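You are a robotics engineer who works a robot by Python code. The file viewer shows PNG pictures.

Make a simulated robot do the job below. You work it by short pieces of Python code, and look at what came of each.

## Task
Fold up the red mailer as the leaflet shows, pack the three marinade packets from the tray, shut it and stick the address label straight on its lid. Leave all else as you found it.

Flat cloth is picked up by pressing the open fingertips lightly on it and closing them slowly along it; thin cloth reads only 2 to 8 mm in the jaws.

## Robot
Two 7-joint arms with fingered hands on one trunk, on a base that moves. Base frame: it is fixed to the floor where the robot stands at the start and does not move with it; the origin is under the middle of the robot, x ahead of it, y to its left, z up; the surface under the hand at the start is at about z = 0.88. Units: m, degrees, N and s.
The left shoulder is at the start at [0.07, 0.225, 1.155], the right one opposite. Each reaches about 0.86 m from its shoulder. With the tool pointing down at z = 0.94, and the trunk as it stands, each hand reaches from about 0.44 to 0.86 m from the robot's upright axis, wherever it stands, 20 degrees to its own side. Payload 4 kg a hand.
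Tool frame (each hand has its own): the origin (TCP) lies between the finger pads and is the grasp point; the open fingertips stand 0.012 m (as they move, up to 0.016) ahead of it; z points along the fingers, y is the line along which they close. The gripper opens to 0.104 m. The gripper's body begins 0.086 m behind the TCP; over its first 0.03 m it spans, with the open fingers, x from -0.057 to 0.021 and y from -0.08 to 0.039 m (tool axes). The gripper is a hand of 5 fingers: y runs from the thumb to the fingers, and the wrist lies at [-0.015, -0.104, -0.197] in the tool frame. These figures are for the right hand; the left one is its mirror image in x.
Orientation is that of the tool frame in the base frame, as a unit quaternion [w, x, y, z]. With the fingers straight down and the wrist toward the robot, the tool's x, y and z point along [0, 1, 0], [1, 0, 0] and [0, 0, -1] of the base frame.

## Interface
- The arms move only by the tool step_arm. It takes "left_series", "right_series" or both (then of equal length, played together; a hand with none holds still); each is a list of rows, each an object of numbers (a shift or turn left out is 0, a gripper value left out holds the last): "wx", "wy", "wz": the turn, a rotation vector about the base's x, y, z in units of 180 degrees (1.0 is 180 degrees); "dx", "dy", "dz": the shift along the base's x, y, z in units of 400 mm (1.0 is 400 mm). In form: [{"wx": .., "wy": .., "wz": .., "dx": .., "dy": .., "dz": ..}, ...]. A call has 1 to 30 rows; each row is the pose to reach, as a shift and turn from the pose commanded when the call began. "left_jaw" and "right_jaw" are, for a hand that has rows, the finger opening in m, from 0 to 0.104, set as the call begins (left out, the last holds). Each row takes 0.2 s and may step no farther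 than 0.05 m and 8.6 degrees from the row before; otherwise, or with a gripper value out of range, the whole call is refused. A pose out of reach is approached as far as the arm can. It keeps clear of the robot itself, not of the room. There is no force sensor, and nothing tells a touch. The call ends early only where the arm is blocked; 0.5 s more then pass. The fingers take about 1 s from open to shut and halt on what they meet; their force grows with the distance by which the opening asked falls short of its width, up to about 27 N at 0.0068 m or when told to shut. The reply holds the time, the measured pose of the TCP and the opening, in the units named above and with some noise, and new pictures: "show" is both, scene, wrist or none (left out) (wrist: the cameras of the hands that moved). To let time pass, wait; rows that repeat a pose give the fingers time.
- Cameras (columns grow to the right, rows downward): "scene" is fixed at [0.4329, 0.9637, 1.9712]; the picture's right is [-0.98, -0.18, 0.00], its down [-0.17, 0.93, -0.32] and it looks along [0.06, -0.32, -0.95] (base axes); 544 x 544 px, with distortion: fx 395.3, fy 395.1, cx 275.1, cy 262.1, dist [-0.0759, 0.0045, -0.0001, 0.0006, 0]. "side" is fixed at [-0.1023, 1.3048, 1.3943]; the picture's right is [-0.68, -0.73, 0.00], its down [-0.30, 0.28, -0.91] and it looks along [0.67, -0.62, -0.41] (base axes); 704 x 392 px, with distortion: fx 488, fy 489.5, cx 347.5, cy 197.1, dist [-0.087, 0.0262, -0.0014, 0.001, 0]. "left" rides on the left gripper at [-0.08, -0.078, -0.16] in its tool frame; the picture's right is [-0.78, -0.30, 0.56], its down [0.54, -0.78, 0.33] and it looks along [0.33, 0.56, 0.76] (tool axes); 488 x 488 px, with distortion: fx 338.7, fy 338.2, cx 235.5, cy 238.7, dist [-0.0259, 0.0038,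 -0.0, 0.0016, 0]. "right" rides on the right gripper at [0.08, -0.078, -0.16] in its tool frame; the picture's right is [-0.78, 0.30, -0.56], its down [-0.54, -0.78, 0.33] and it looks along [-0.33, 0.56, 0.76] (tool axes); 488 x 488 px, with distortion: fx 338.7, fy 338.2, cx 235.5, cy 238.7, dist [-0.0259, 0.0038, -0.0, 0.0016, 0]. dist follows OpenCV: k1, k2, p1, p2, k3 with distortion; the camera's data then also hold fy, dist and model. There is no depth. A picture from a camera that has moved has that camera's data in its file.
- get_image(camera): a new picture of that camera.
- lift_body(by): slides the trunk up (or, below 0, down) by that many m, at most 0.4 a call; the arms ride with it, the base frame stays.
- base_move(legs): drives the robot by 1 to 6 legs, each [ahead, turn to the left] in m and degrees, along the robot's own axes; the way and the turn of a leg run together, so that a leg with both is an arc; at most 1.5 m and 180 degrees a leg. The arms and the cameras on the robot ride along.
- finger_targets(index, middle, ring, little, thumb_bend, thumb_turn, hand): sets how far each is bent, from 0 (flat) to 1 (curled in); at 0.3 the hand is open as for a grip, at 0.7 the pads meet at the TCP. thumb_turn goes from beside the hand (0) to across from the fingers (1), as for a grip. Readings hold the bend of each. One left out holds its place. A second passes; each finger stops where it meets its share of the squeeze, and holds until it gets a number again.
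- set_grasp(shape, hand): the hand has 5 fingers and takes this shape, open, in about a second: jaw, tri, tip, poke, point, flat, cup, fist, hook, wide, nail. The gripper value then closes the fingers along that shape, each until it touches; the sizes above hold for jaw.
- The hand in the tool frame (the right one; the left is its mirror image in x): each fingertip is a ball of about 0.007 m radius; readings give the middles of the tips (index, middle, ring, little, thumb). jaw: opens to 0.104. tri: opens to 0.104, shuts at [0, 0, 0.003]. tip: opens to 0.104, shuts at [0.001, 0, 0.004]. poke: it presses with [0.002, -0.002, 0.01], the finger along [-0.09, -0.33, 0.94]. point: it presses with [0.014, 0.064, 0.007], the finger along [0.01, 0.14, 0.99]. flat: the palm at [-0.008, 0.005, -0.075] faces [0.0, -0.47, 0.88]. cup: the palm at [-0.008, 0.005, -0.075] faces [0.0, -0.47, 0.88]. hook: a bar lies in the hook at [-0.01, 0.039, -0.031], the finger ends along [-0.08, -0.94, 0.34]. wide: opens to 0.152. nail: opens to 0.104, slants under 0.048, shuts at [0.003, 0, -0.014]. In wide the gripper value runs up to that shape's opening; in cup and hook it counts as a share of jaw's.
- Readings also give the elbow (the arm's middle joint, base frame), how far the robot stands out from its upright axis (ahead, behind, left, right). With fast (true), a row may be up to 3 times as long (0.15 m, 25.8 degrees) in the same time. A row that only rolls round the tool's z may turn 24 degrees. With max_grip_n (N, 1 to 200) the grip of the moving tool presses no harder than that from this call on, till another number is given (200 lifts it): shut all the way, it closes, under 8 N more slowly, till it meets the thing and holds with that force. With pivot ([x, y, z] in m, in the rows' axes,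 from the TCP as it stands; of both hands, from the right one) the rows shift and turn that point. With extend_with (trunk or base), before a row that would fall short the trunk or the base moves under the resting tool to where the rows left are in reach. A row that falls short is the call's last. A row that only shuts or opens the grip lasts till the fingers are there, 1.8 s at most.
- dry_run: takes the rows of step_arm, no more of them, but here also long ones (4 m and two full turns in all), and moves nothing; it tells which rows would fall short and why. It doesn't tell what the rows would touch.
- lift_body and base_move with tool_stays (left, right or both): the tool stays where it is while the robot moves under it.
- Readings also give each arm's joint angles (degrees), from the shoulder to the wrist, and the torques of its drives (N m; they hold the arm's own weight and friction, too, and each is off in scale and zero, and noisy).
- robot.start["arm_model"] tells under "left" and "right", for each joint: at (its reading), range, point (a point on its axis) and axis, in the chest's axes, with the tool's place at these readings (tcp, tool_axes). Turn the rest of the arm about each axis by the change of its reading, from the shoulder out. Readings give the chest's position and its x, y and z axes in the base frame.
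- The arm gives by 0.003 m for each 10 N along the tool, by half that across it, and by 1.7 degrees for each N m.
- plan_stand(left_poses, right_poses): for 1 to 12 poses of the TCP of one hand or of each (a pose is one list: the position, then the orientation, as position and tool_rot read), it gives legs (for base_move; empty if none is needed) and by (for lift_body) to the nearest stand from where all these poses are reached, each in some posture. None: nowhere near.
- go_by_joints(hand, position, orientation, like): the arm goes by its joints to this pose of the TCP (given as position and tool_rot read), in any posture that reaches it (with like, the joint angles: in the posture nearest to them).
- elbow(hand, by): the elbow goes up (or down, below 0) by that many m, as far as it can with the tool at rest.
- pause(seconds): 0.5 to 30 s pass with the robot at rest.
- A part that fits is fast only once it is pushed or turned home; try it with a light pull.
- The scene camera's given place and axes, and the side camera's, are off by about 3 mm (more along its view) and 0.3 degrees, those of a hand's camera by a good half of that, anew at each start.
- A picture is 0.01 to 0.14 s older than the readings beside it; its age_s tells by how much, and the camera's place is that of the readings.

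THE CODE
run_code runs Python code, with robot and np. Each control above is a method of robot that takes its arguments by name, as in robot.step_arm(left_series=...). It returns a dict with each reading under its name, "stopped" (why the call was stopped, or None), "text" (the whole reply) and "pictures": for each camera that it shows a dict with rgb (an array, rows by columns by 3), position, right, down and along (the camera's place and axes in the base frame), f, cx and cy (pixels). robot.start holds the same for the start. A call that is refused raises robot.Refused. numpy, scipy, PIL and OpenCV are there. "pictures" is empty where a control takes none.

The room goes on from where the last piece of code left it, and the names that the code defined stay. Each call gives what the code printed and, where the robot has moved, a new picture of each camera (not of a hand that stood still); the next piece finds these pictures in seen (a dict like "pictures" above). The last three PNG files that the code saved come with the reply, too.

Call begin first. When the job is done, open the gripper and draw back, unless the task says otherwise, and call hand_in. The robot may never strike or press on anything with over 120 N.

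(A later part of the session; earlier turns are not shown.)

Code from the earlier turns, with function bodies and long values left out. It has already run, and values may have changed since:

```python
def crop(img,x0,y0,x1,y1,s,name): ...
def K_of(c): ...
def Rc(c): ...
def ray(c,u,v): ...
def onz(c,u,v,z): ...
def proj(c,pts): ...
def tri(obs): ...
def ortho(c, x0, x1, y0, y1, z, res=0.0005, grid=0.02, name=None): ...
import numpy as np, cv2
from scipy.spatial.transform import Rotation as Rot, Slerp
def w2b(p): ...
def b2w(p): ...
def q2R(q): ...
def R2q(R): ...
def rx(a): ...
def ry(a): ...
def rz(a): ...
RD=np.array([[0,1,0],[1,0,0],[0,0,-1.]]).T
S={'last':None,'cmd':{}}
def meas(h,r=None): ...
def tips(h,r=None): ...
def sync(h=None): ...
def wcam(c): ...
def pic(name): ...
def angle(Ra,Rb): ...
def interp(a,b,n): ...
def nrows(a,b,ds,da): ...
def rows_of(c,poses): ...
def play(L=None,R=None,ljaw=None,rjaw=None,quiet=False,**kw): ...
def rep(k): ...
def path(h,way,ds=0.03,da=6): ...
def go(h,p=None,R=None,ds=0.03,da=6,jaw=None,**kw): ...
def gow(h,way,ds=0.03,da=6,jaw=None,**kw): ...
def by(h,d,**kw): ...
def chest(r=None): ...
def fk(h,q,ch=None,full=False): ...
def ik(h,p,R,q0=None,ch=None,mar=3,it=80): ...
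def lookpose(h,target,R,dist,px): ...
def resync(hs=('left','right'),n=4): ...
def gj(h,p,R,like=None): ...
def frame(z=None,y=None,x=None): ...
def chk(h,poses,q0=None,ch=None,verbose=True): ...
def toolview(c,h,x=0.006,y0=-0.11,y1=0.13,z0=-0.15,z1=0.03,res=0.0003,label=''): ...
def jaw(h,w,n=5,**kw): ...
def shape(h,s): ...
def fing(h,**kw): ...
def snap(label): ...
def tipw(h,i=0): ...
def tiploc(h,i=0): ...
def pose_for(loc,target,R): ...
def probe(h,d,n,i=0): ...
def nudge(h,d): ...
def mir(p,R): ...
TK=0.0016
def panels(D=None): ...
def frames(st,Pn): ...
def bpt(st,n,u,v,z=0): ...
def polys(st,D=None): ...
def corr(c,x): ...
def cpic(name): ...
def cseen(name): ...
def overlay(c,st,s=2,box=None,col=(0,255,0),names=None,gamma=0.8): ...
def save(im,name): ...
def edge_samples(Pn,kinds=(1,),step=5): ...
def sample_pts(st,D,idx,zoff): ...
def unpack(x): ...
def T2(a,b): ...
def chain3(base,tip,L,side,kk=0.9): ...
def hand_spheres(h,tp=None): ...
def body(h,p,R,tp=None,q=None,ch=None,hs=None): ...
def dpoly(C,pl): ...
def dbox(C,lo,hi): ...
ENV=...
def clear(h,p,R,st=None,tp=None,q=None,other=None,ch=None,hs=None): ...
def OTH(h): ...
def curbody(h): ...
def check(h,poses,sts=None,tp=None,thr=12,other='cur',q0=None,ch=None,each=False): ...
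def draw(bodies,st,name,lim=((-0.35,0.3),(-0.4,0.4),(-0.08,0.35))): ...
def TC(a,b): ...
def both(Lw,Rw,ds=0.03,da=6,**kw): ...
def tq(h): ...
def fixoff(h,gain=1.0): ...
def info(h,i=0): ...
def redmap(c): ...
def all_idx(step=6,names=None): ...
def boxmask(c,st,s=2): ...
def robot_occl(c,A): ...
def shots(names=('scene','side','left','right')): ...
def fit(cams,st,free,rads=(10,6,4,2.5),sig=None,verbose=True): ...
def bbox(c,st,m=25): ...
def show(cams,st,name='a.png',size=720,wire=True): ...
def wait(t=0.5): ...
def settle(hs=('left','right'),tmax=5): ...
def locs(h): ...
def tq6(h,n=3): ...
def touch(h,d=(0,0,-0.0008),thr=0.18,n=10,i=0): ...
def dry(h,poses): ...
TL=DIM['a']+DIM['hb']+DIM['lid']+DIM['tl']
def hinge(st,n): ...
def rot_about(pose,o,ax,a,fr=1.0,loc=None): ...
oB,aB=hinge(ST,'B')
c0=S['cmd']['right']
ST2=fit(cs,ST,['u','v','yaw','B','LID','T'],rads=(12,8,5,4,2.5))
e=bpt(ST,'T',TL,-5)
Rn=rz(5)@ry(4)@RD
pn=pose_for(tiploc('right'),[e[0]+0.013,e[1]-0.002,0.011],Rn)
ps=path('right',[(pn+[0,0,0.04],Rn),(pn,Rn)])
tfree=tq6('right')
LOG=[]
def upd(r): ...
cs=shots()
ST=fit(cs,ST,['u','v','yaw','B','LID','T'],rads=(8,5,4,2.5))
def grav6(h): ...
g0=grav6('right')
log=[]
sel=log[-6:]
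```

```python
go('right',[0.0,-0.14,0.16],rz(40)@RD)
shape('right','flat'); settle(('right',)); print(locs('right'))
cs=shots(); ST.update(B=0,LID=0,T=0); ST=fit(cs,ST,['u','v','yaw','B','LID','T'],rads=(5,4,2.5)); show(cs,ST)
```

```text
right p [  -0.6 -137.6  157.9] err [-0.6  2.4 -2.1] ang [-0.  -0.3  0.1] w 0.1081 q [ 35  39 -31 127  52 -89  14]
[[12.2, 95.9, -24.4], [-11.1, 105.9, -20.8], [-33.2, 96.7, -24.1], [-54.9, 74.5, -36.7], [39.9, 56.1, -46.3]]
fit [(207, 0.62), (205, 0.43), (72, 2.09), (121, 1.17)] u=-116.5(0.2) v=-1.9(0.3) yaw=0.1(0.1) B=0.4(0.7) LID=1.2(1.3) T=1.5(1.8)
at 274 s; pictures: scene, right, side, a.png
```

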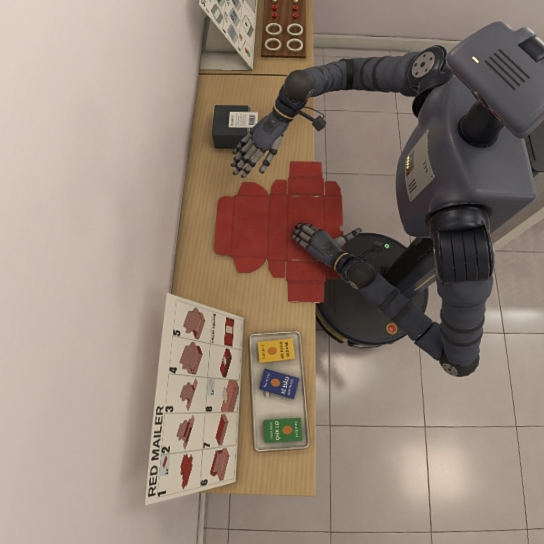

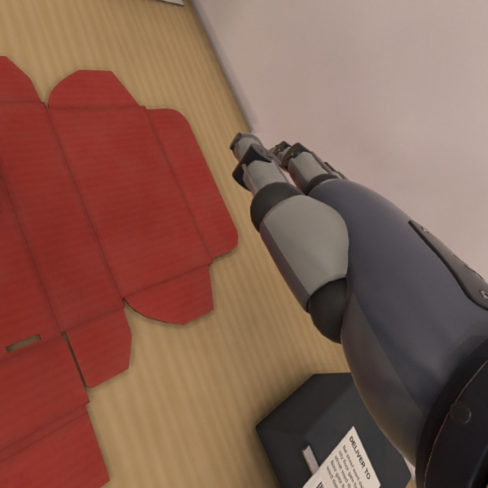

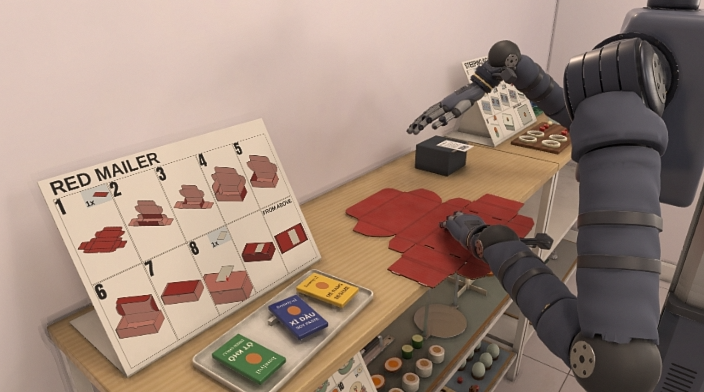

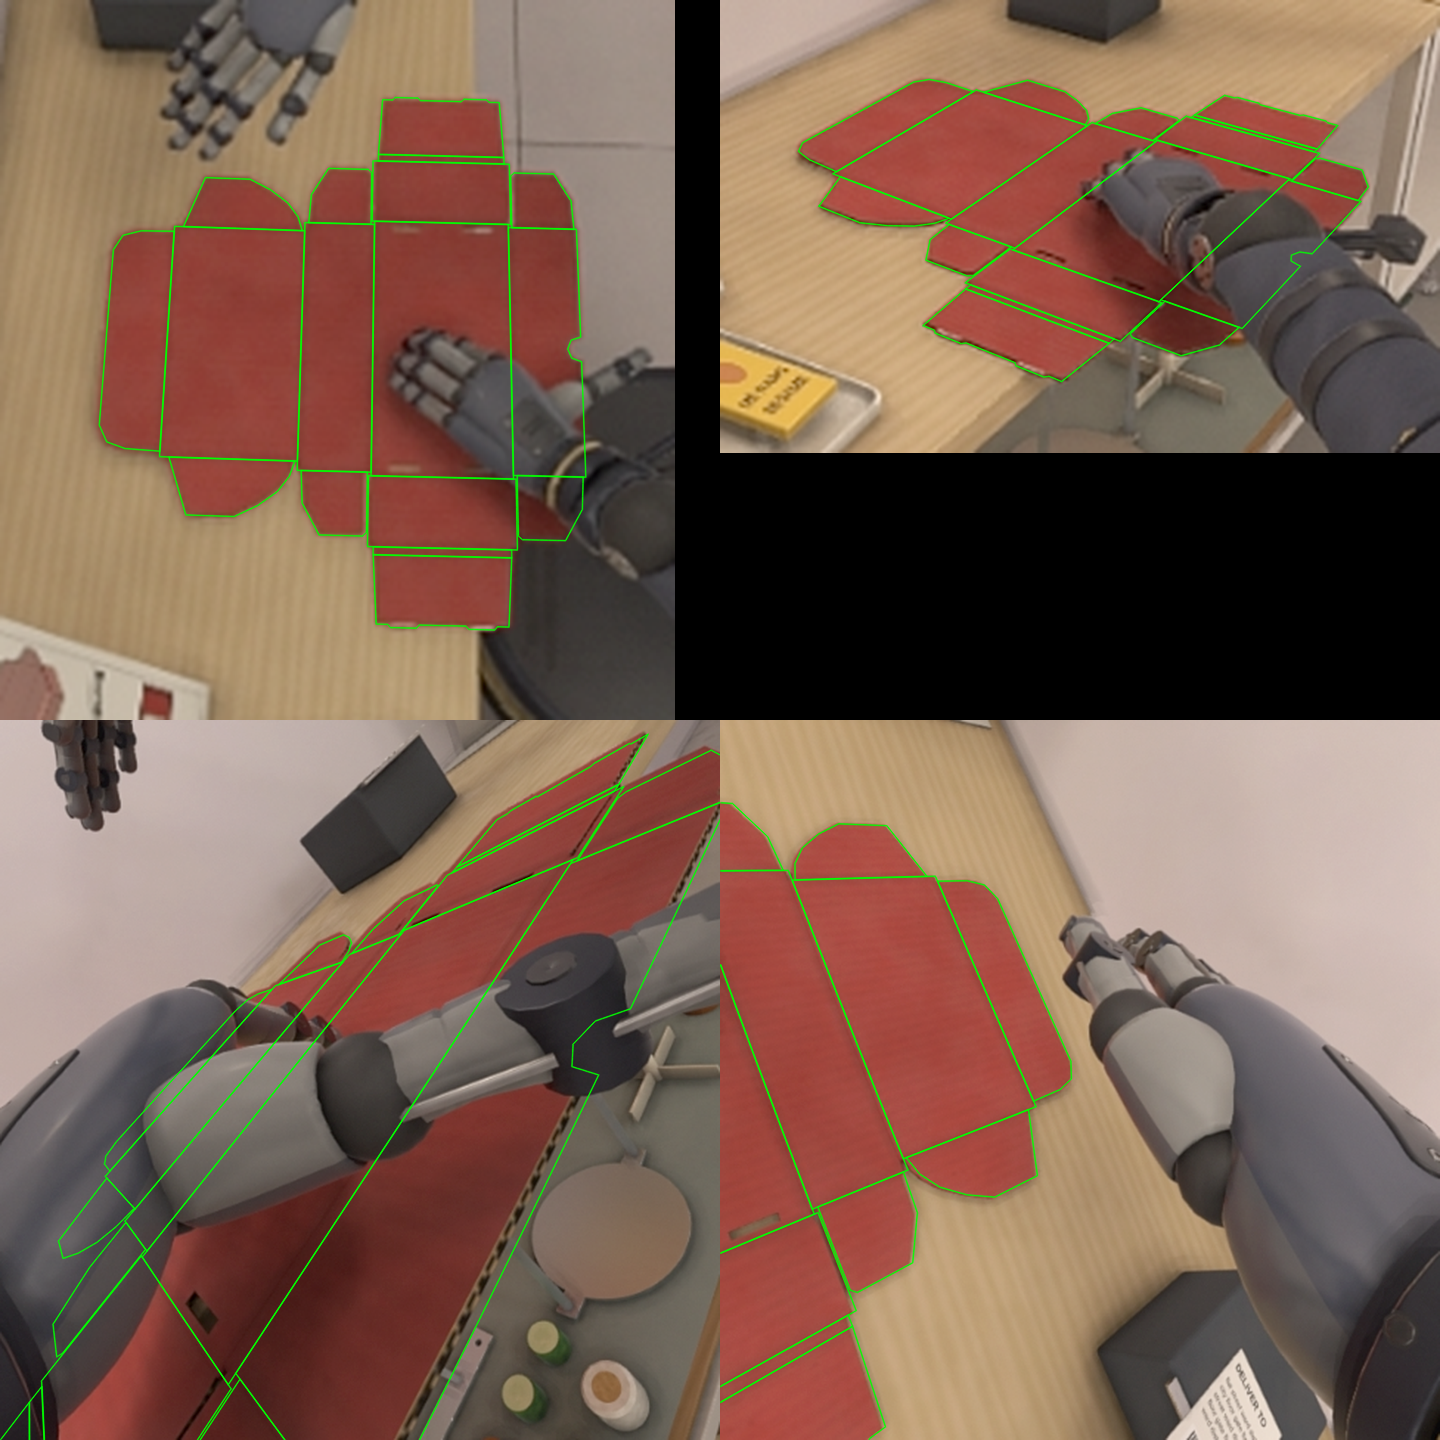

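```python
fing('right',thumb_bend=0.0,thumb_turn=0.0); settle(('right',)); print(locs('right'))
ST.update(B=0,LID=0,T=0)
def seesaw(th,sag=6):
    s=dict(ST); d=ST['u']+146; s['pitch']=-th; s['z']=ST['z']+d*np.sin(np.radians(th)); s['u']=-146+d*np.cos(np.radians(th)); s['B']=-sag; s['LID']=-2; return s
def ori(h,yaw,pitch,roll=0):
    # roll about the hand's forward axis; positive lifts the thumb side
    s=1 if h=='right' else -1
    return rz(yaw)@rx(s*roll)@ry(-pitch)@RD
s15=seesaw(17)
print('heights',[round(bpt(s15,n,u,v)[2]*1000) for n,u,v in (('B',115,-110),('DR',165,-150),('DR',200,-150),('T',270,-90))])
for yaw,pitch,roll,tp_ in ((70,20,5,[0.065,-0.105,0.013]),(60,20,5,[0.07,-0.105,0.013]),(75,18,5,[0.05,-0.11,0.013]),(65,22,8,[0.075,-0.10,0.014])):
    R_=ori('right',yaw,pitch,roll); p_=pose_for(tiploc('right',1),tp_,R_)
    print(yaw,pitch,roll,end=' '); check('right',[(p_,R_)],s15,thr=15)
```

```text
[[12.2, 95.9, -24.4], [-11.1, 105.9, -20.8], [-33.2, 96.7, -24.1], [-54.9, 74.5, -36.7], [106.7, -46.0, -90.4]]
heights [39, 46, 52, 63]
70 20 5 right ik 0.0 q [ 16  42 -29  87  99 -57 -68] {'table': (4.0, 'rT', 0), 'label': (3.9, 'wr', 0), 'LID': (11.1, 'i3', 0), 'IR': (-2.3, 't2', 0), 'DR': (-7.6, 'i1', 0)}
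60 20 5 right ik 0.0 q [ 11  45 -31  95  93 -43 -56] {'table': (4.0, 'rT', 0), 'LID': (8.5, 'i2', 0), 'IR': (-4.0, 't2', 0), 'DR': (-7.8, 'i1', 0)}
75 18 5 right ik 0.0 q [ 18  42 -29  86  99 -62 -71] {'table': (4.4, 'rT', 0), 'label': (-1.0, 'wr', 0), 'LID': (13.2, 'i3', 0), 'IR': (8.9, 't2', 0), 'DR': (-8.5, 'i2', 0)}
65 22 8 right ik 0.0 q [ 14  41 -29  88  99 -52 -64] {'table': (3.5, 'rT', 0), 'label': (12.1, 'wr', 0), 'LID': (7.4, 'i2', 0), 'IR': (-3.8, 't2', 0), 'DR': (-7.2, 'i1', 0)}
at 277 s; pictures: scene, right, side
```

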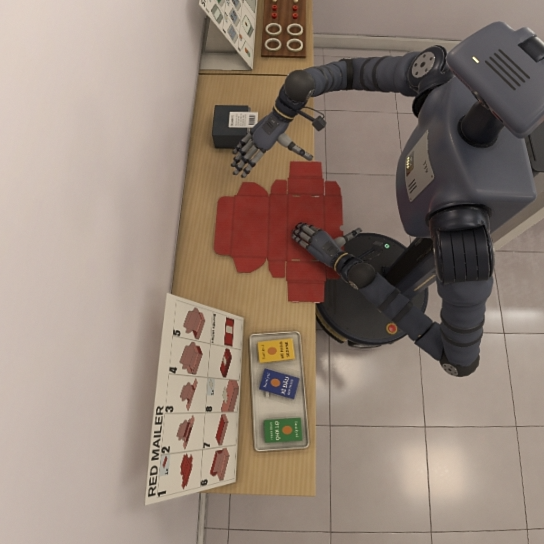

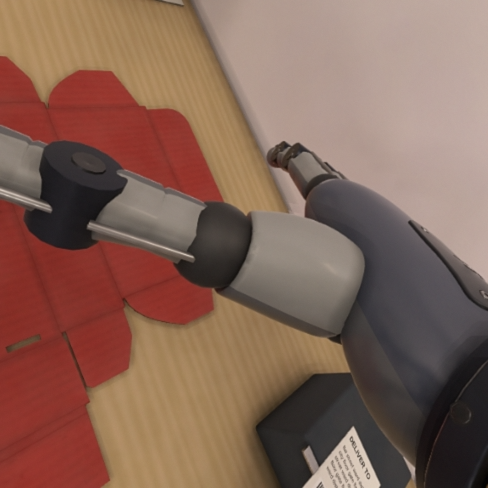

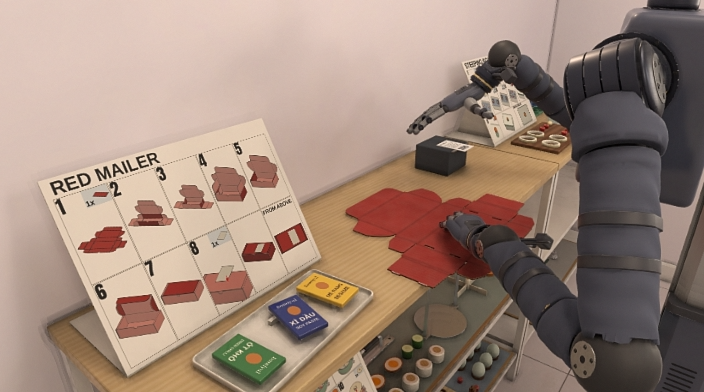

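```python
RI=ori('right',68,18,6)
p_park=pose_for(tiploc('right',1),[0.045,-0.172,0.014],RI)
ps=path('right',[(pose_for(tiploc('right',1),[0.03,-0.165,0.10],RI),RI),(p_park,RI)])
check('right',ps,ST,thr=15); check('right',ps[-1:],s15,thr=15)
by('left',[0,0,0.05],ds=0.01)
shape('left','poke'); settle(('left',)); print(locs('left'))
RP=ori('left',-65,15)
pP=pose_for(tiploc('left'),[-0.165,0.0,0.014],RP)
psl=path('left',[(pP+[0,0,0.04],RP),(pP,RP)]); check('left',psl,ST); dry('left',psl)
```

```text
right ik 0.0001 q [  8  45 -17  88  99 -64 -70] {'table': (5.0, 'rT', 8), 'disp': (14.3, 'palm', 8), 'label': (7.3, 'palm', 7)}
right ik 0.0001 q [ 10  48 -23  88 103 -60 -71] {'table': (5.0, 'rT', 0), 'disp': (14.3, 'palm', 0), 'label': (9.2, 'palm', 0)}
left p [-135.2   36.1   24.9] err [-0.5  0.3  1. ] ang [-0.1  0.  -0.1] w 0.1553 q [-22  32 -31 135  16 -34  -3]
[[-3.2, 0.4, 3.1], [8.8, -3.8, -46.2], [24.7, -7.0, -55.8], [37.7, -9.2, -61.0], [-6.0, -3.7, -41.7]]
left ik 0.0 q [ -2  35 -44 134  32 -54 -10] {'base': (3.9, 'iT', 5), 'F': (6.3, 'iT', 5)}
dry: every row is in reach
left fingertips at the last pose, as now bent (base frame): [[0.368, 0.46, 0.894], [0.369, 0.48, 0.942], [0.379, 0.494, 0.95], [0.388, 0.503, 0.954], [0.358, 0.47, 0.936]]
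at 282 s; pictures: scene, left, side
```

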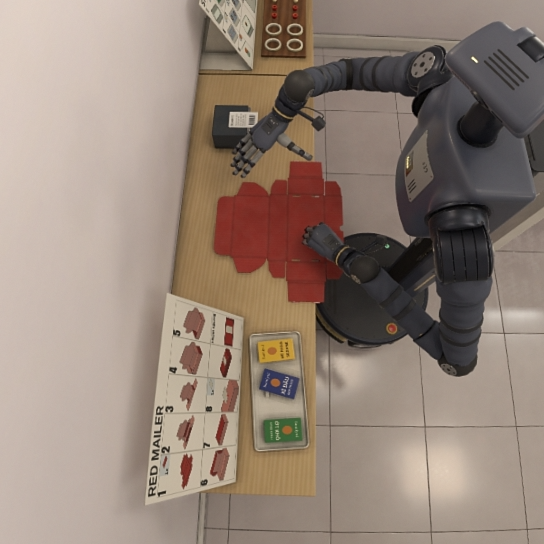

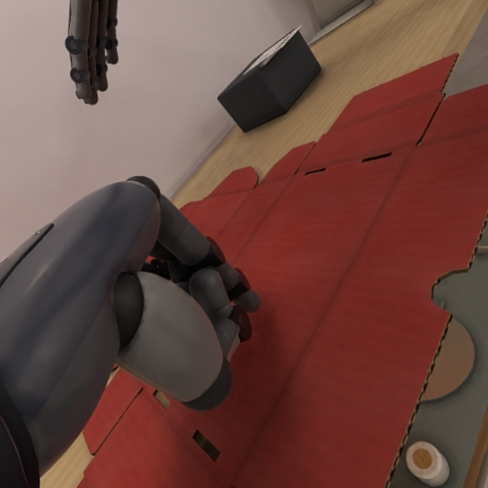

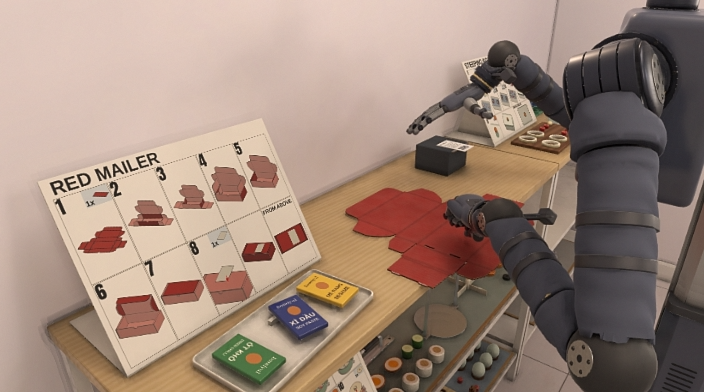

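```python
RI=ori('right',60,18,7)
p_park=pose_for(tiploc('right',1),[0.045,-0.172,0.015],RI)
ps=path('right',[(pose_for(tiploc('right',1),[0.025,-0.165,0.10],RI),RI),(p_park,RI)])
check('right',ps,ST,thr=25); check('right',ps[-1:],s15,thr=15)
play(R=ps); play(L=psl); info('left')
for k in range(5):
    by('left',[0,0,-0.002],quiet=True); info('left')
cs=shots(); show(cs,ST)
```

```text
right ik 0.0001 q [  1  47 -16  96  96 -54 -61] {'table': (5.6, 'rT', 8), 'label': (23.9, 'palm', 8), 'DR': (15.8, 'mT', 8)}
right ik 0.0 q [  3  51 -22  96 101 -49 -62] {'table': (5.6, 'rT', 0)}
right p [ -15.2 -244.1  -38.5] err [ 2.1  0.8 -2.7] ang [0.  0.  0.1] w 0.168 q [  1  46 -15  96  96 -55 -61]
left p [-163.4    1.2   15.5] err [-0.8 -1.2 -1.4] ang [ 0.1 -0.1  0.1] w 0.0001 q [ -3  34 -43 134  31 -55 -11]
left tip [-165.8   -1.2   12.6] loc [-3.2  0.4  3.1] err [-0.8 -1.2 -1.4] tq [ 5.12  3.68  0.62  6.39  0.38  0.76 -0.08]
left tip [-165.7   -0.5   11.3] loc [-3.2  0.4  3.1] err [-0.7 -0.5 -0.7] tq [ 5.14  4.11  0.74  6.27  0.4   0.76 -0.15]
left tip [-166.5    0.8    9. ] loc [-3.2  0.4  3.1] err [-1.5  0.8 -1. ] tq [ 5.33  3.84  0.41  6.04  0.38  0.75 -0.11]
left tip [-165.5    1.2    9. ] loc [-1.8  0.4  2.6] err [-1.8  0.5  0.5] tq [ 5.21  3.51  0.49  5.12 -0.18  0.44 -0.14]
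left tip [-164.3    0.7    7. ] loc [-1.8  0.4  2.6] err [-0.5 -0.   0.5] tq [ 4.9   4.15  0.29  5.16  0.    0.55 -0.19]
left tip [-164.4    1.     7.1] loc [-1.8  0.4  2.6] err [-0.6  0.3  2.6] tq [ 4.45  4.31  0.32  5.22  0.06  0.35 -0.1 ]
at 289 s; pictures: scene, right, left, side, a.png
```

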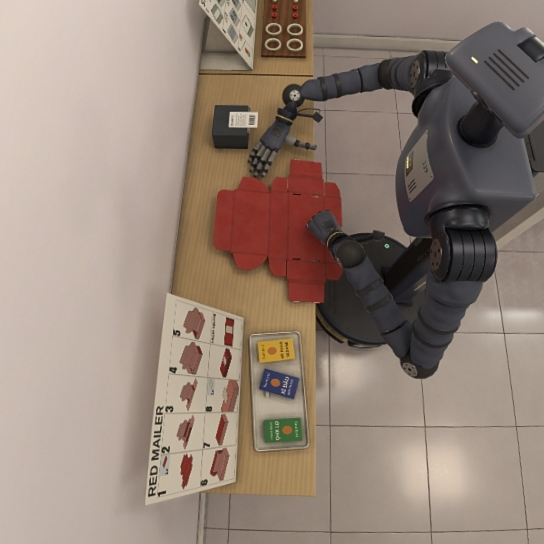

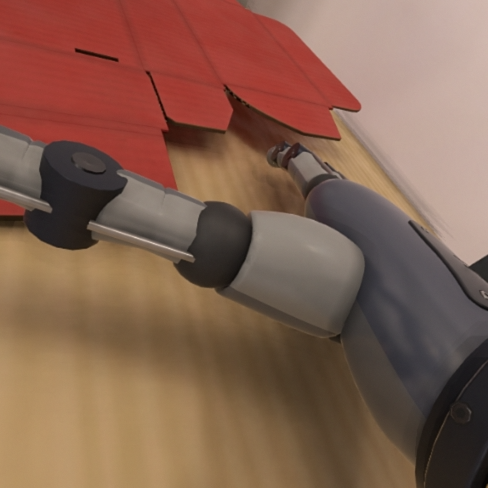

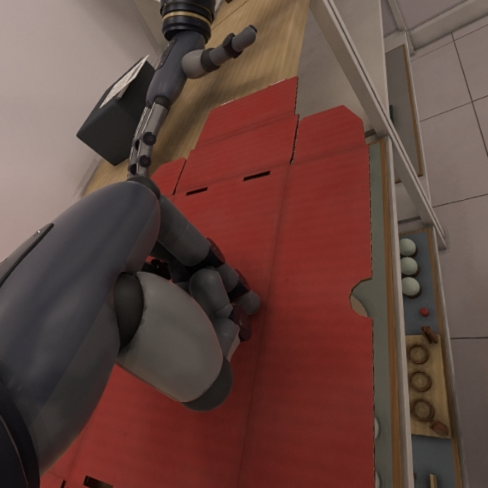

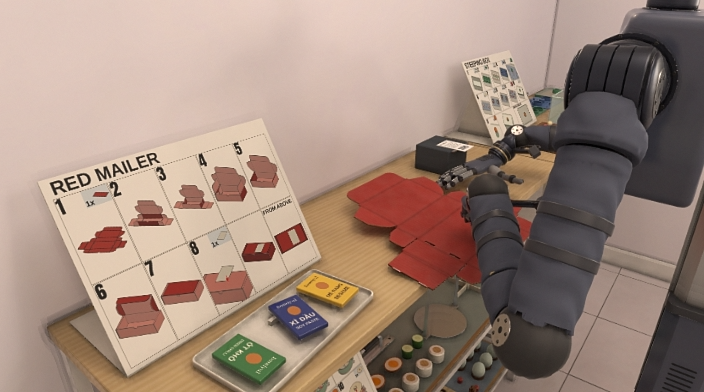

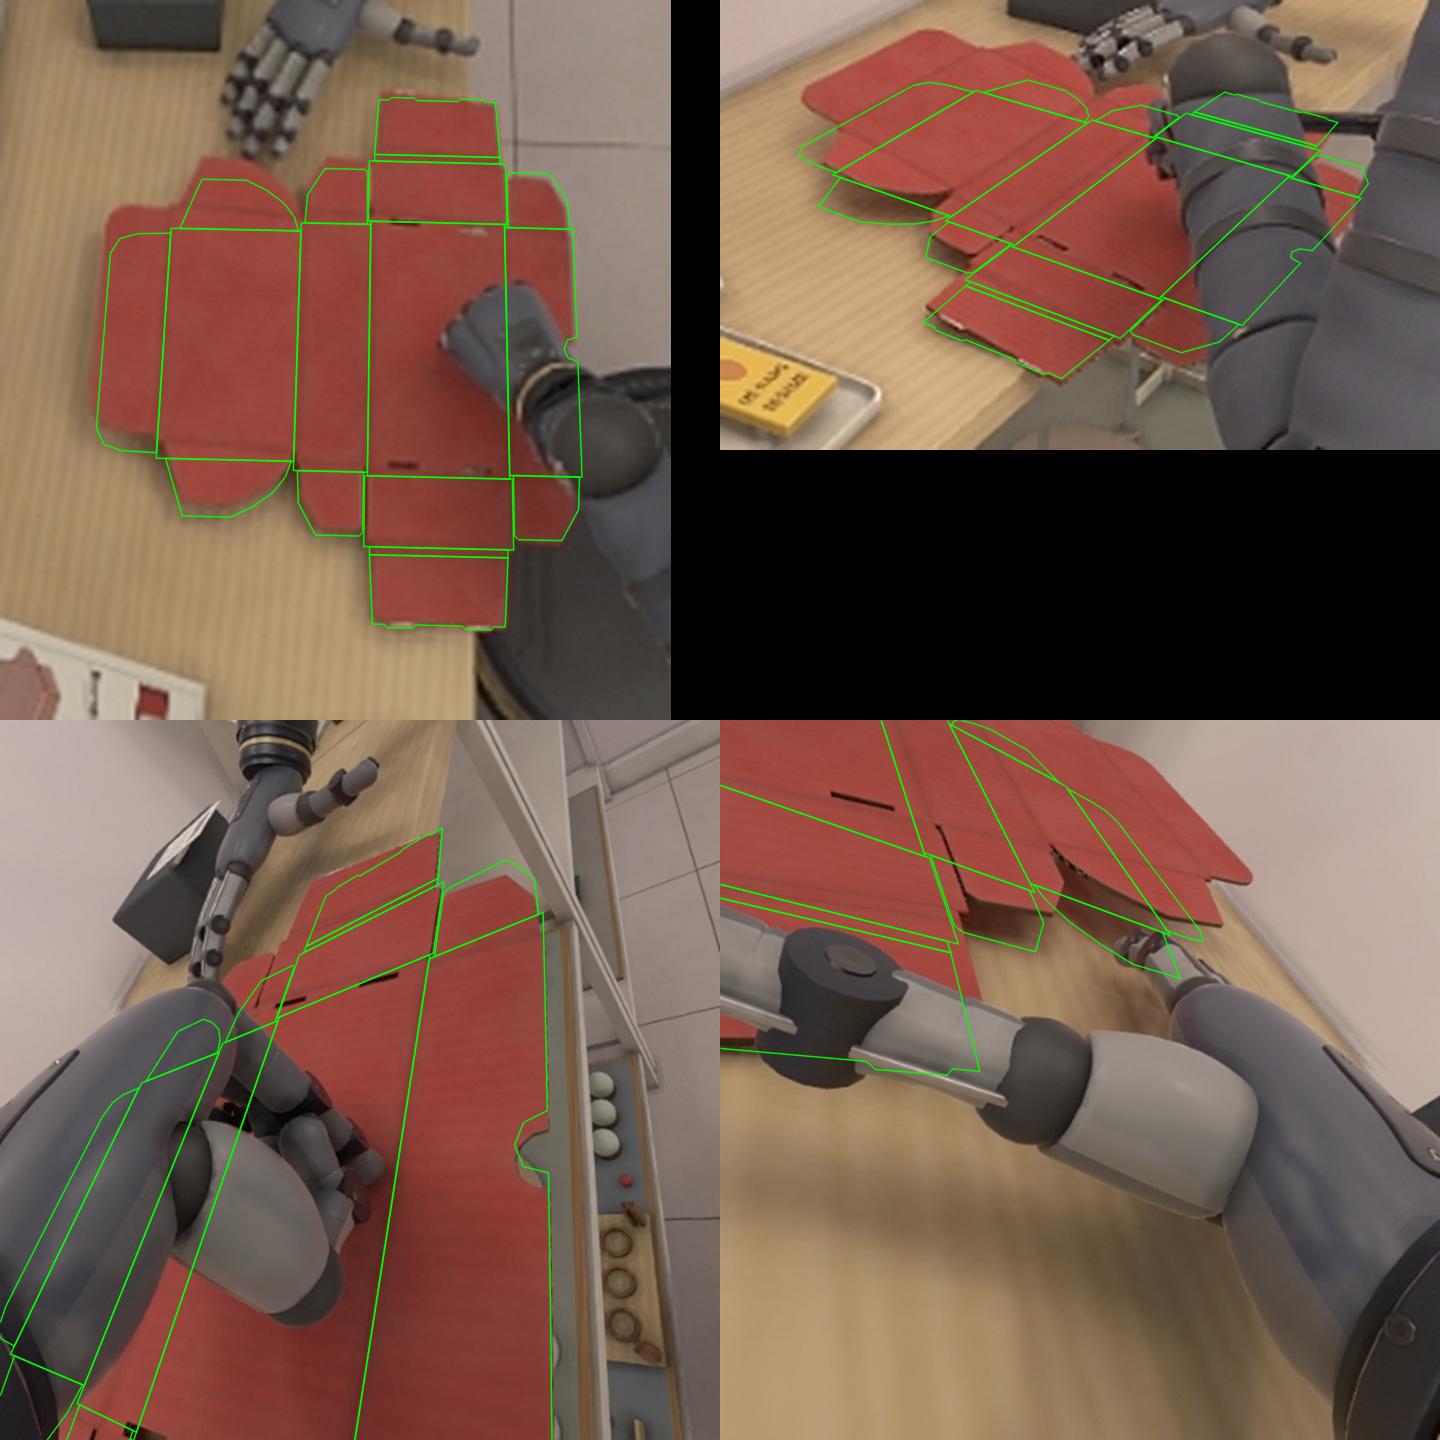

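```python
for k in range(2):
    by('left',[0,0,-0.0015],quiet=True); info('left')
cs=shots(); s1=fit(cs,seesaw(14,2),['u','v','yaw','z','pitch','B','LID','T'],rads=(14,10,6,4,2.5)); show(cs,s1)
print('heights',[round(bpt(s1,n,u,v)[2]*1000) for n,u,v in (('B',115,-110),('DR',165,-150),('DR',200,-150),('T',270,-90))]); print(tips('right')*1000)
```

```text
left tip [-165.     0.3    4.3] loc [-1.8  0.4  2.6] err [-1.2 -0.4  1.3] tq [ 4.51  3.85 -0.01  4.65 -0.01  0.54 -0.19]
left tip [-165.2    0.5    2.9] loc [-1.7  0.5  2.6] err [-1.6 -0.2  1.4] tq [ 4.79  3.65  0.06  4.94  0.09  0.46 -0.17]
fit [(177, 0.81), (115, 0.72), (100, 0.51), (30, 0.91)] u=-118.1(0.3) v=-0.5(0.5) yaw=0.1(0.1) z=14.7(0.4) pitch=-25.0(0.4) B=-1.4(1.3) LID=3.9(1.6) T=-3.0(1.4)
heights [63, 86, 102, 132]
[[  21.6548 -168.728    15.7892]
 [  46.9622 -171.0298   12.613 ]
 [  61.1345 -190.4525   10.1952]
 [  67.8748 -223.1822   12.6081]
 [-135.1124 -257.7846   46.0355]]
at 290 s; pictures: scene, left, side, a.png
```

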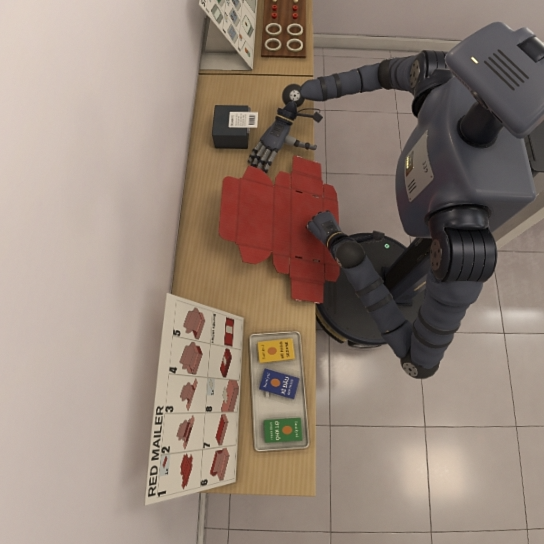

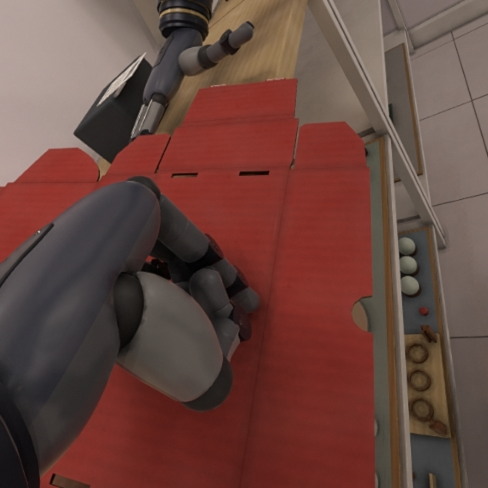

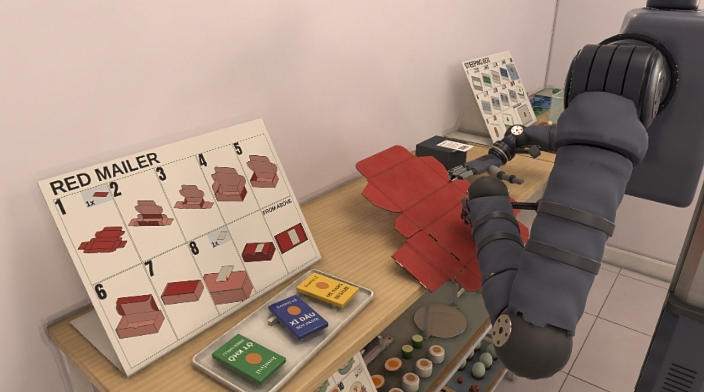

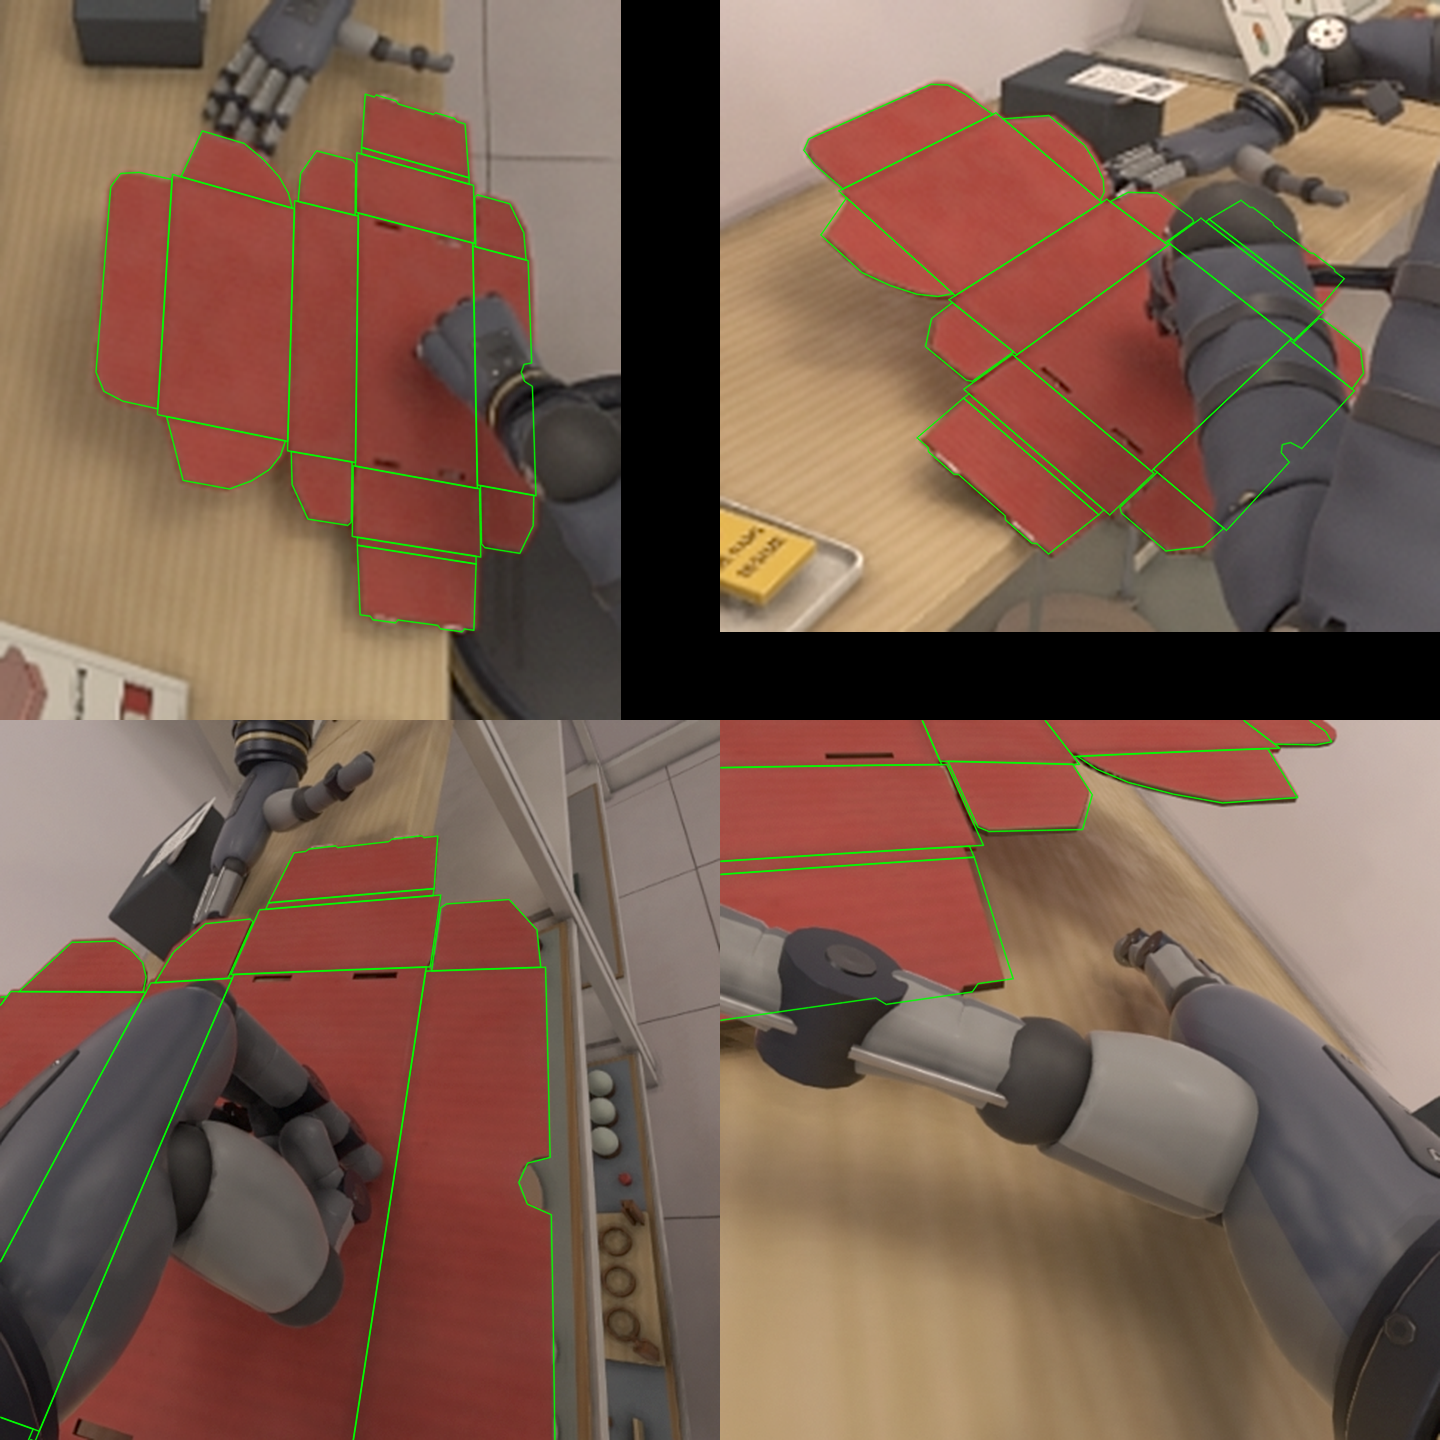

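```python
from scipy.optimize import minimize
def dists(h,hs,p,R,pl):
    C=p+hs[0]@R.T; return {k:dpoly(C,v)-hs[1]-TK/2 for k,v in pl.items()},C
hsR=hand_spheres('right'); locI=tiploc('right',0)
flat=dict(ST); flat.update(u=-116.5)
def costB(x,Bang,prev):
    R_=ori('right',*x[3:6]); p_=pose_for(locI,x[:3]/1000,R_); s=dict(flat,B=Bang); pl=polys(s)
    d,C=dists('right',hsR,p_,R_,{k:pl[k] for k in ('B','LID','BR','DR','SR','IR','T')})
    c=(min(d['B'].min(),d['LID'].min())*1000)**2*3
    for k,m in (('BR',2),('DR',2),('SR',8),('IR',8)): c+=max(0,m-d[k].min()*1000)**2
    for k,m in (('table',5),('label',15),('disp',12)): c+=max(0,m-(dbox(C,*ENV[k])-hsR[1]).min()*1000)**2*2
    r=np.hypot(x[0]+60,x[2]); c+=0.02*(r-46)**2+0.01*(x[1]+55)**2+0.003*((x[3]-90)**2+(x[4]-15)**2+(x[5]-3)**2)+0.1*max(0,x[3]-97)**2
    if prev is not None: c+=0.003*np.sum((x[3:]-prev[3:])**2)
    return c
sol={}; prev=None; x=np.array([-70,-55,48,90,15,3.])
for Bang in (130,115,100,90,75,60,50,40,33,27):
    a=np.radians(Bang); r0=46 if prev is None else np.hypot(prev[0]+60,prev[2])
    x[0]=-60+r0*np.cos(a)+8*np.sin(a); x[2]=2+r0*np.sin(a)-8*np.cos(a)
    o=minimize(costB,x,args=(Bang,prev),method='Powell',options=dict(maxfev=500,xtol=0.05,ftol=1e-3)); x=o.x.copy(); prev=x.copy(); sol[Bang]=x.copy()
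    R_=ori('right',*x[3:6]); p_=pose_for(locI,x[:3]/1000,R_); print(Bang,x.round(1),round(o.fun,1),end=' '); check('right',[(p_,R_)],dict(flat,B=Bang),thr=10)
```

```text
130 [-81.8 -55.   40.5  90.   15.    3. ] 0.0 right ik 0.0 q [ 13  42 -30 105  90 -69 -65] {'B': (-0.0, 'iT', 0), 'LID': (8.3, 'i3', 0)}
115 [-71.1 -55.   44.6  90.   15.    3. ] 0.0 right ik 0.0 q [ 15  42 -30 103  90 -70 -64] {'B': (0.0, 'iT', 0), 'LID': (6.6, 'i3', 0)}
100 [-59.7 -55.   46.   90.   15.    3. ] 0.0 right ik 0.0 q [ 17  41 -31 101  91 -71 -65] {'B': (-0.0, 'iT', 0), 'LID': (3.0, 'i3', 0), 'DR': (7.4, 'palm', 0)}
90 [-52.1 -55.   45.3  91.   15.1   3. ] 0.0 right ik 0.0 q [ 19  40 -31  99  91 -72 -66] {'B': (0.0, 'iT', 0), 'LID': (0.7, 'i3', 0), 'DR': (2.0, 'palm', 0)}
75 [-35.7 -56.2  40.5  97.3  16.6  -4.1] 0.7 right ik 0.0 q [ 23  37 -32  91  93 -74 -79] {'B': (1.6, 'i2', 0), 'LID': (0.0, 'i2', 0), 'DR': (1.9, 'palm', 0)}
60 [-26.9 -67.3  17.5  99.3  12.6  -3.1] 4.2 right ik 0.0 q [ 26  36 -34  86  91 -77 -81] {'B': (0.0, 'i2', 0), 'LID': (0.0, 'i2', 0), 'BR': (4.6, 'i1', 0), 'DR': (1.5, 'i1', 0)}
50 [-27.5 -68.4  26.   99.5  13.3  -3.2] 228.9 right ik 0.0 q [ 26  36 -34  87  92 -77 -81] {'B': (-7.6, 'i2', 0), 'LID': (-5.4, 'i2', 0), 'BR': (6.6, 'i1', 0), 'DR': (-5.3, 'm1', 0)}
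40 [ -4.4 -29.5  18.8 107.3  15.9   6.9] 22.4 right ik 0.0 q [ 39  23 -41  64  94 -88 -85] {'table': (6.2, 'rT', 0), 'B': (7.8, 'i3', 0), 'LID': (0.2, 'i2', 0), 'DR': (1.3, 'palm', 0)}
33 [ -8.2 -54.8  28.5 103.   13.7  14. ] 293.3 right ik 0.0 q [ 38  28 -41  68  95 -91 -76] {'B': (-3.1, 'i3', 0), 'LID': (-6.6, 'm1', 0), 'DR': (-10.4, 'palm', 0)}
27 [ -4.6 -51.6  21.8 104.1  13.1  14.3] 580.3 right ik 0.0 q [ 40  26 -42  65  94 -91 -78] {'table': (3.5, 'rT', 0), 'B': (-2.6, 'i3', 0), 'LID': (-8.9, 'm1', 0), 'DR': (-16.1, 'palm', 0)}
at 290 s; pictures: none, as the robot has not moved
```

```python
def contact_angle(h,hs,p,R,st,key,names,hi=150,lo=0,step=1.5):
    for a in np.arange(hi,lo,-step):
        pl=polys(dict(st,**{key:a})); d,C=dists(h,hs,p,R,{k:pl[k] for k in names}); m={k:v.min() for k,v in d.items()}
        k=min(m,key=m.get)
        if m[k]<0: return a,k,hs[2][d[k].argmin()],{kk:round(v*1000) for kk,v in m.items()}
    return None
def PB(u,v,z,yaw,pitch,roll):
    R_=ori('right',yaw,pitch,roll); return pose_for(locI,np.array([u,v,z])/1000,R_),R_
way=[(45,-85,42,74,20,6),(40,-85,55,76,20,4),(25,-82,60,84,20,2),(0,-78,58,94,19,0),(-22,-70,50,98,17,-2),(-36,-60,44,97,16,-2),(-52,-55,45,92,15,2),(-71,-55,45,90,15,3),(-82,-55,41,90,15,3)]
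for w in way:
    p_,R_=PB(*w); print(w,contact_angle('right',hsR,p_,R_,flat,'B',('B','LID','BR','DR','T'),hi=140,step=2)); check('right',[(p_,R_)],None,thr=20)
ps=path('right',[PB(22,-165,28,64,19,7),PB(*way[0])],ds=0.015)
check('right',ps,s1,thr=20,each=True)
```

```text
(45, -85, 42, 74, 20, 6) (np.int64(40), 'DR', 'i1', {'B': 52, 'LID': 8, 'BR': 51, 'DR': -2, 'T': 40})
right ik 0.0 q [ 19  37 -26  87  94 -64 -64] {'disp': (8.4, 'palm', 0), 'label': (1.3, 'wr', 0)}
(40, -85, 55, 76, 20, 4) (np.int64(46), 'DR', 'i1', {'B': 52, 'LID': 8, 'BR': 58, 'DR': -1, 'T': 38})
right ik 0.0 q [ 20  38 -26  89  94 -66 -65] {'disp': (14.3, 'palm', 0), 'label': (12.0, 'wr', 0)}
(25, -82, 60, 84, 20, 2) (np.int64(50), 'DR', 'i1', {'B': 41, 'LID': 3, 'BR': 52, 'DR': -2, 'T': 38})
right ik 0.0 q [ 23  37 -28  86  96 -72 -72] {'disp': (15.4, 'wr', 0), 'label': (15.2, 'wr', 0)}
(0, -78, 58, 94, 19, 0) (np.int64(56), 'DR', 'i2', {'B': 20, 'LID': -3, 'BR': 37, 'DR': -3, 'T': 48})
right ik 0.0 q [ 27  36 -30  84  97 -78 -79] {'disp': (14.3, 'wr', 0)}
(-22, -70, 50, 98, 17, -2) (np.int64(66), 'LID', 'i2', {'B': 6, 'LID': -1, 'BR': 26, 'DR': 0, 'T': 63})
right ik 0.0 q [ 26  36 -32  87  95 -78 -80] {}
(-36, -60, 44, 97, 16, -2) (np.int64(74), 'LID', 'i2', {'B': 0, 'LID': -2, 'BR': 18, 'DR': 0, 'T': 73})
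right ik 0.0 q [ 23  37 -32  91  93 -76 -77] {}
(-52, -55, 45, 92, 15, 2) (np.int64(88), 'B', 'i3', {'B': -1, 'LID': -1, 'BR': 15, 'DR': 0, 'T': 79})
right ik 0.0 q [ 19  40 -31  98  91 -73 -68] {}
(-71, -55, 45, 90, 15, 3) (np.int64(114), 'B', 'iT', {'B': -1, 'LID': 6, 'BR': 21, 'DR': 16, 'T': 89})
right ik 0.0 q [ 15  42 -30 103  90 -70 -64] {}
(-82, -55, 41, 90, 15, 3) (np.int64(128), 'B', 'iT', {'B': -1, 'LID': 6, 'BR': 24, 'DR': 21, 'T': 97})
right ik 0.0 q [ 12  42 -30 105  90 -69 -64] {}
0 0.0 {'table': (15.4, 'rT'), 'disp': (19.7, 'palm'), 'label': (12.5, 'palm')}
1 0.0 {'table': (17.9, 'rT'), 'disp': (18.9, 'palm'), 'label': (10.2, 'palm')}
2 0.0 {'disp': (18.4, 'palm'), 'label': (7.9, 'palm'), 'DR': (19.5, 'i2')}
3 0.0 {'disp': (17.1, 'palm'), 'label': (5.3, 'palm'), 'IR': (14.4, 't2'), 'DR': (11.4, 'i2')}
4 0.0 {'disp': (14.9, 'palm'), 'label': (3.5, 'wr'), 'IR': (11.7, 't2'), 'DR': (8.7, 'i1')}
5 0.0 {'disp': (11.8, 'palm'), 'label': (0.8, 'wr'), 'IR': (13.2, 't2'), 'DR': (7.2, 'i1')}
6 0.0 {'disp': (8.4, 'palm'), 'label': (1.3, 'wr'), 'LID': (13.1, 'i2'), 'IR': (15.2, 't3'), 'DR': (5.2, 'i1')}
right ik 0.0 q [ 19  37 -26  87  93 -65 -64] {'table': (15.4, 'rT', 0), 'disp': (8.4, 'palm', 6), 'label': (0.8, 'wr', 5), 'LID': (13.1, 'i2', 6), 'IR': (11.7, 't2', 4), 'DR': (5.2, 'i1', 6)}
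at 290 s; pictures: none, as the robot has not moved
```

```python
W0=(22,-85,18,72,20,6)
print(contact_angle('right',hsR,*PB(*W0),flat,'B',('B','LID','BR','DR','T'),hi=80,step=2))
ps=path('right',[PB(16,-150,19,66,18,8),PB(*W0)],ds=0.012)
w,b,_=check('right',ps,s1,thr=25)
if min(v[0] for k,v in b.items() if k not in('table',))>2:
    play(R=ps)
    by('left',[0,0,0.009],ds=0.0012); 
    cs=shots(); s2=fit(cs,seesaw(15,0),['u','v','yaw','z','pitch','roll','B','LID','DR'],rads=(14,10,6,4,2.5)); show(cs,s2)
```

```text
(np.int64(38), 'DR', 'i1', {'B': 23, 'LID': 8, 'BR': 21, 'DR': 0, 'T': 66})
right ik 0.0002 q [ 13  37 -25  91  92 -61 -65] {'table': (5.6, 'rT', 0), 'label': (16.6, 'wr', 7), 'LID': (22.4, 'i2', 7), 'BR': (18.9, 'palm', 7), 'IR': (-9.9, 't2', 6), 'DR': (17.7, 'i1', 7)}
at 290 s; pictures: none, as the robot has not moved
```

```python
for W0 in ((22,-92,24,76,18,14),(18,-95,22,80,18,10),(20,-100,20,78,18,9),(14,-95,22,82,18,8)):
    print(W0,contact_angle('right',hsR,*PB(*W0),flat,'B',('B','LID','BR','DR','T'),hi=80,step=2))
    ps=path('right',[PB(10,-155,22,70,18,10),PB(*W0)],ds=0.012)
    w,b,_=check('right',ps,s1,thr=25)
```

```text
(22, -92, 24, 76, 18, 14) (np.int64(38), 'DR', 'i1', {'B': 29, 'LID': 10, 'BR': 32, 'DR': 0, 'T': 63})
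right ik 0.0 q [ 19  37 -27  84  96 -70 -62] {'table': (5.7, 'lT', 7), 'disp': (14.4, 'palm', 7), 'label': (-7.6, 'wr', 7), 'LID': (23.4, 'i2', 7), 'IR': (8.3, 't2', 6), 'DR': (15.5, 'i1', 7)}
(18, -95, 22, 80, 18, 10) (np.int64(36), 'DR', 'i1', {'B': 23, 'LID': 8, 'BR': 27, 'DR': -3, 'T': 62})
right ik 0.0 q [ 20  37 -28  83  96 -72 -68] {'table': (6.3, 'rT', 0), 'disp': (8.8, 'palm', 7), 'label': (-12.6, 'wr', 7), 'LID': (24.4, 'i2', 7), 'IR': (5.0, 't2', 7), 'DR': (16.0, 'i1', 7)}
(20, -100, 20, 78, 18, 9) (np.int64(36), 'DR', 'i1', {'B': 25, 'LID': 12, 'BR': 27, 'DR': -1, 'T': 65})
right ik 0.0 q [ 19  38 -27  84  95 -70 -68] {'table': (5.9, 'rT', 6), 'disp': (12.7, 'palm', 6), 'label': (-7.8, 'wr', 6), 'IR': (2.7, 't2', 6), 'DR': (18.2, 'i2', 5)}
(14, -95, 22, 82, 18, 8) (np.int64(38), 'DR', 'i1', {'B': 21, 'LID': 8, 'BR': 23, 'DR': -2, 'T': 65})
right ik 0.0 q [ 21  37 -28  83  96 -73 -71] {'table': (6.3, 'rT', 0), 'disp': (8.6, 'palm', 7), 'label': (-12.5, 'wr', 7), 'B': (24.9, 'i2', 7), 'LID': (22.6, 'i2', 7), 'BR': (23.6, 'i2', 5), 'IR': (4.2, 't2', 7), 'DR': (14.6, 'i1', 7)}
at 290 s; pictures: none, as the robot has not moved
```

```python
for W0 in ((22,-95,17,72,10,7),(20,-100,17,72,12,8),(18,-100,17,70,8,6),(16,-100,17,74,12,6)):
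    print(W0,contact_angle('right',hsR,*PB(*W0),flat,'B',('B','LID','BR','DR','T'),hi=80,step=2))
    ps=path('right',[PB(14,-158,18,66,12,8),PB(*W0)],ds=0.012)
    w,b,_=check('right',ps,s1,thr=25)
```

```text
(22, -95, 17, 72, 10, 7) (np.int64(40), 'DR', 'i1', {'B': 27, 'LID': 12, 'BR': 28, 'DR': -1, 'T': 67})
right ik 0.0002 q [ 18  41 -29  94  85 -66 -53] {'table': (4.3, 'rT', 7), 'disp': (23.8, 'palm', 1), 'label': (14.3, 'palm', 1), 'LID': (23.0, 'i2', 7), 'BR': (23.7, 'i1', 7), 'IR': (14.6, 't2', 6), 'DR': (12.7, 'i1', 7)}
(20, -100, 17, 72, 12, 8) (np.int64(38), 'DR', 'i1', {'B': 25, 'LID': 13, 'BR': 26, 'DR': -2, 'T': 68})
right ik 0.0 q [ 17  41 -27  93  88 -65 -56] {'table': (3.6, 'rT', 6), 'disp': (23.8, 'palm', 1), 'label': (14.3, 'palm', 1), 'BR': (24.2, 'i1', 6), 'IR': (10.9, 't2', 6), 'DR': (15.3, 'i1', 6)}
(18, -100, 17, 70, 8, 6) (np.int64(42), 'DR', 'i1', {'B': 24, 'LID': 15, 'BR': 25, 'DR': -1, 'T': 71})
right ik 0.0 q [ 17  43 -29  98  82 -64 -49] {'table': (4.6, 'rT', 1), 'disp': (23.8, 'palm', 1), 'label': (14.3, 'palm', 1), 'B': (24.5, 'i2', 6), 'LID': (22.5, 'i2', 6), 'BR': (19.1, 'i1', 6), 'IR': (17.2, 't2', 5), 'DR': (10.7, 'i1', 6)}
(16, -100, 17, 74, 12, 6) (np.int64(40), 'DR', 'i1', {'B': 22, 'LID': 13, 'BR': 23, 'DR': -1, 'T': 71})
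right ik 0.0 q [ 17  41 -27  93  88 -66 -59] {'table': (4.6, 'rT', 1), 'disp': (23.8, 'palm', 1), 'label': (14.3, 'palm', 1), 'LID': (24.6, 'i2', 6), 'BR': (20.7, 'i1', 6), 'IR': (9.4, 't2', 6), 'DR': (14.2, 'i1', 6)}
at 290 s; pictures: none, as the robot has not moved
```

```python
W0=(20,-98,19,72,11,7)
ps=path('right',[PB(14,-158,20,66,12,8),PB(*W0)],ds=0.012)
play(R=ps)
by('left',[0,0,0.007],ds=0.001); info('left')
cs=shots(); s2=fit(cs,seesaw(18,0),['u','v','yaw','z','pitch','roll','B','LID','DR'],rads=(14,10,6,4,2.5)); show(cs,s2)
```

```text
right p [  -1.4 -184.3  -26.6] err [-0.4  1.  -2.2] ang [-0.2 -0.1 -0.2] w 0.168 q [ 17  41 -28  94  86 -65 -54]
left p [-162.9    2.    10.7] err [-0.3 -0.5 -0.2] ang [ 0.1 -0.1  0.1] w 0.0001 q [ -3  34 -44 133  31 -54 -11]
left tip [-165.2   -1.     7.5] loc [-3.3  0.8  3.5] err [-0.3 -0.5 -0.2] tq [ 6.22  3.    0.33  6.46  0.18  0.64 -0.03]
fit [(171, 0.59), (111, 0.83), (108, 1.24), (54, 0.6)] u=-116.9(0.4) v=-1.2(0.5) yaw=0.3(0.1) z=11.6(0.6) pitch=-18.4(0.4) roll=-0.2(0.1) B=-3.0(1.5) LID=5.5(1.6) DR=-0.4(1.4)
at 295 s; pictures: scene, right, left, side, a.png
```

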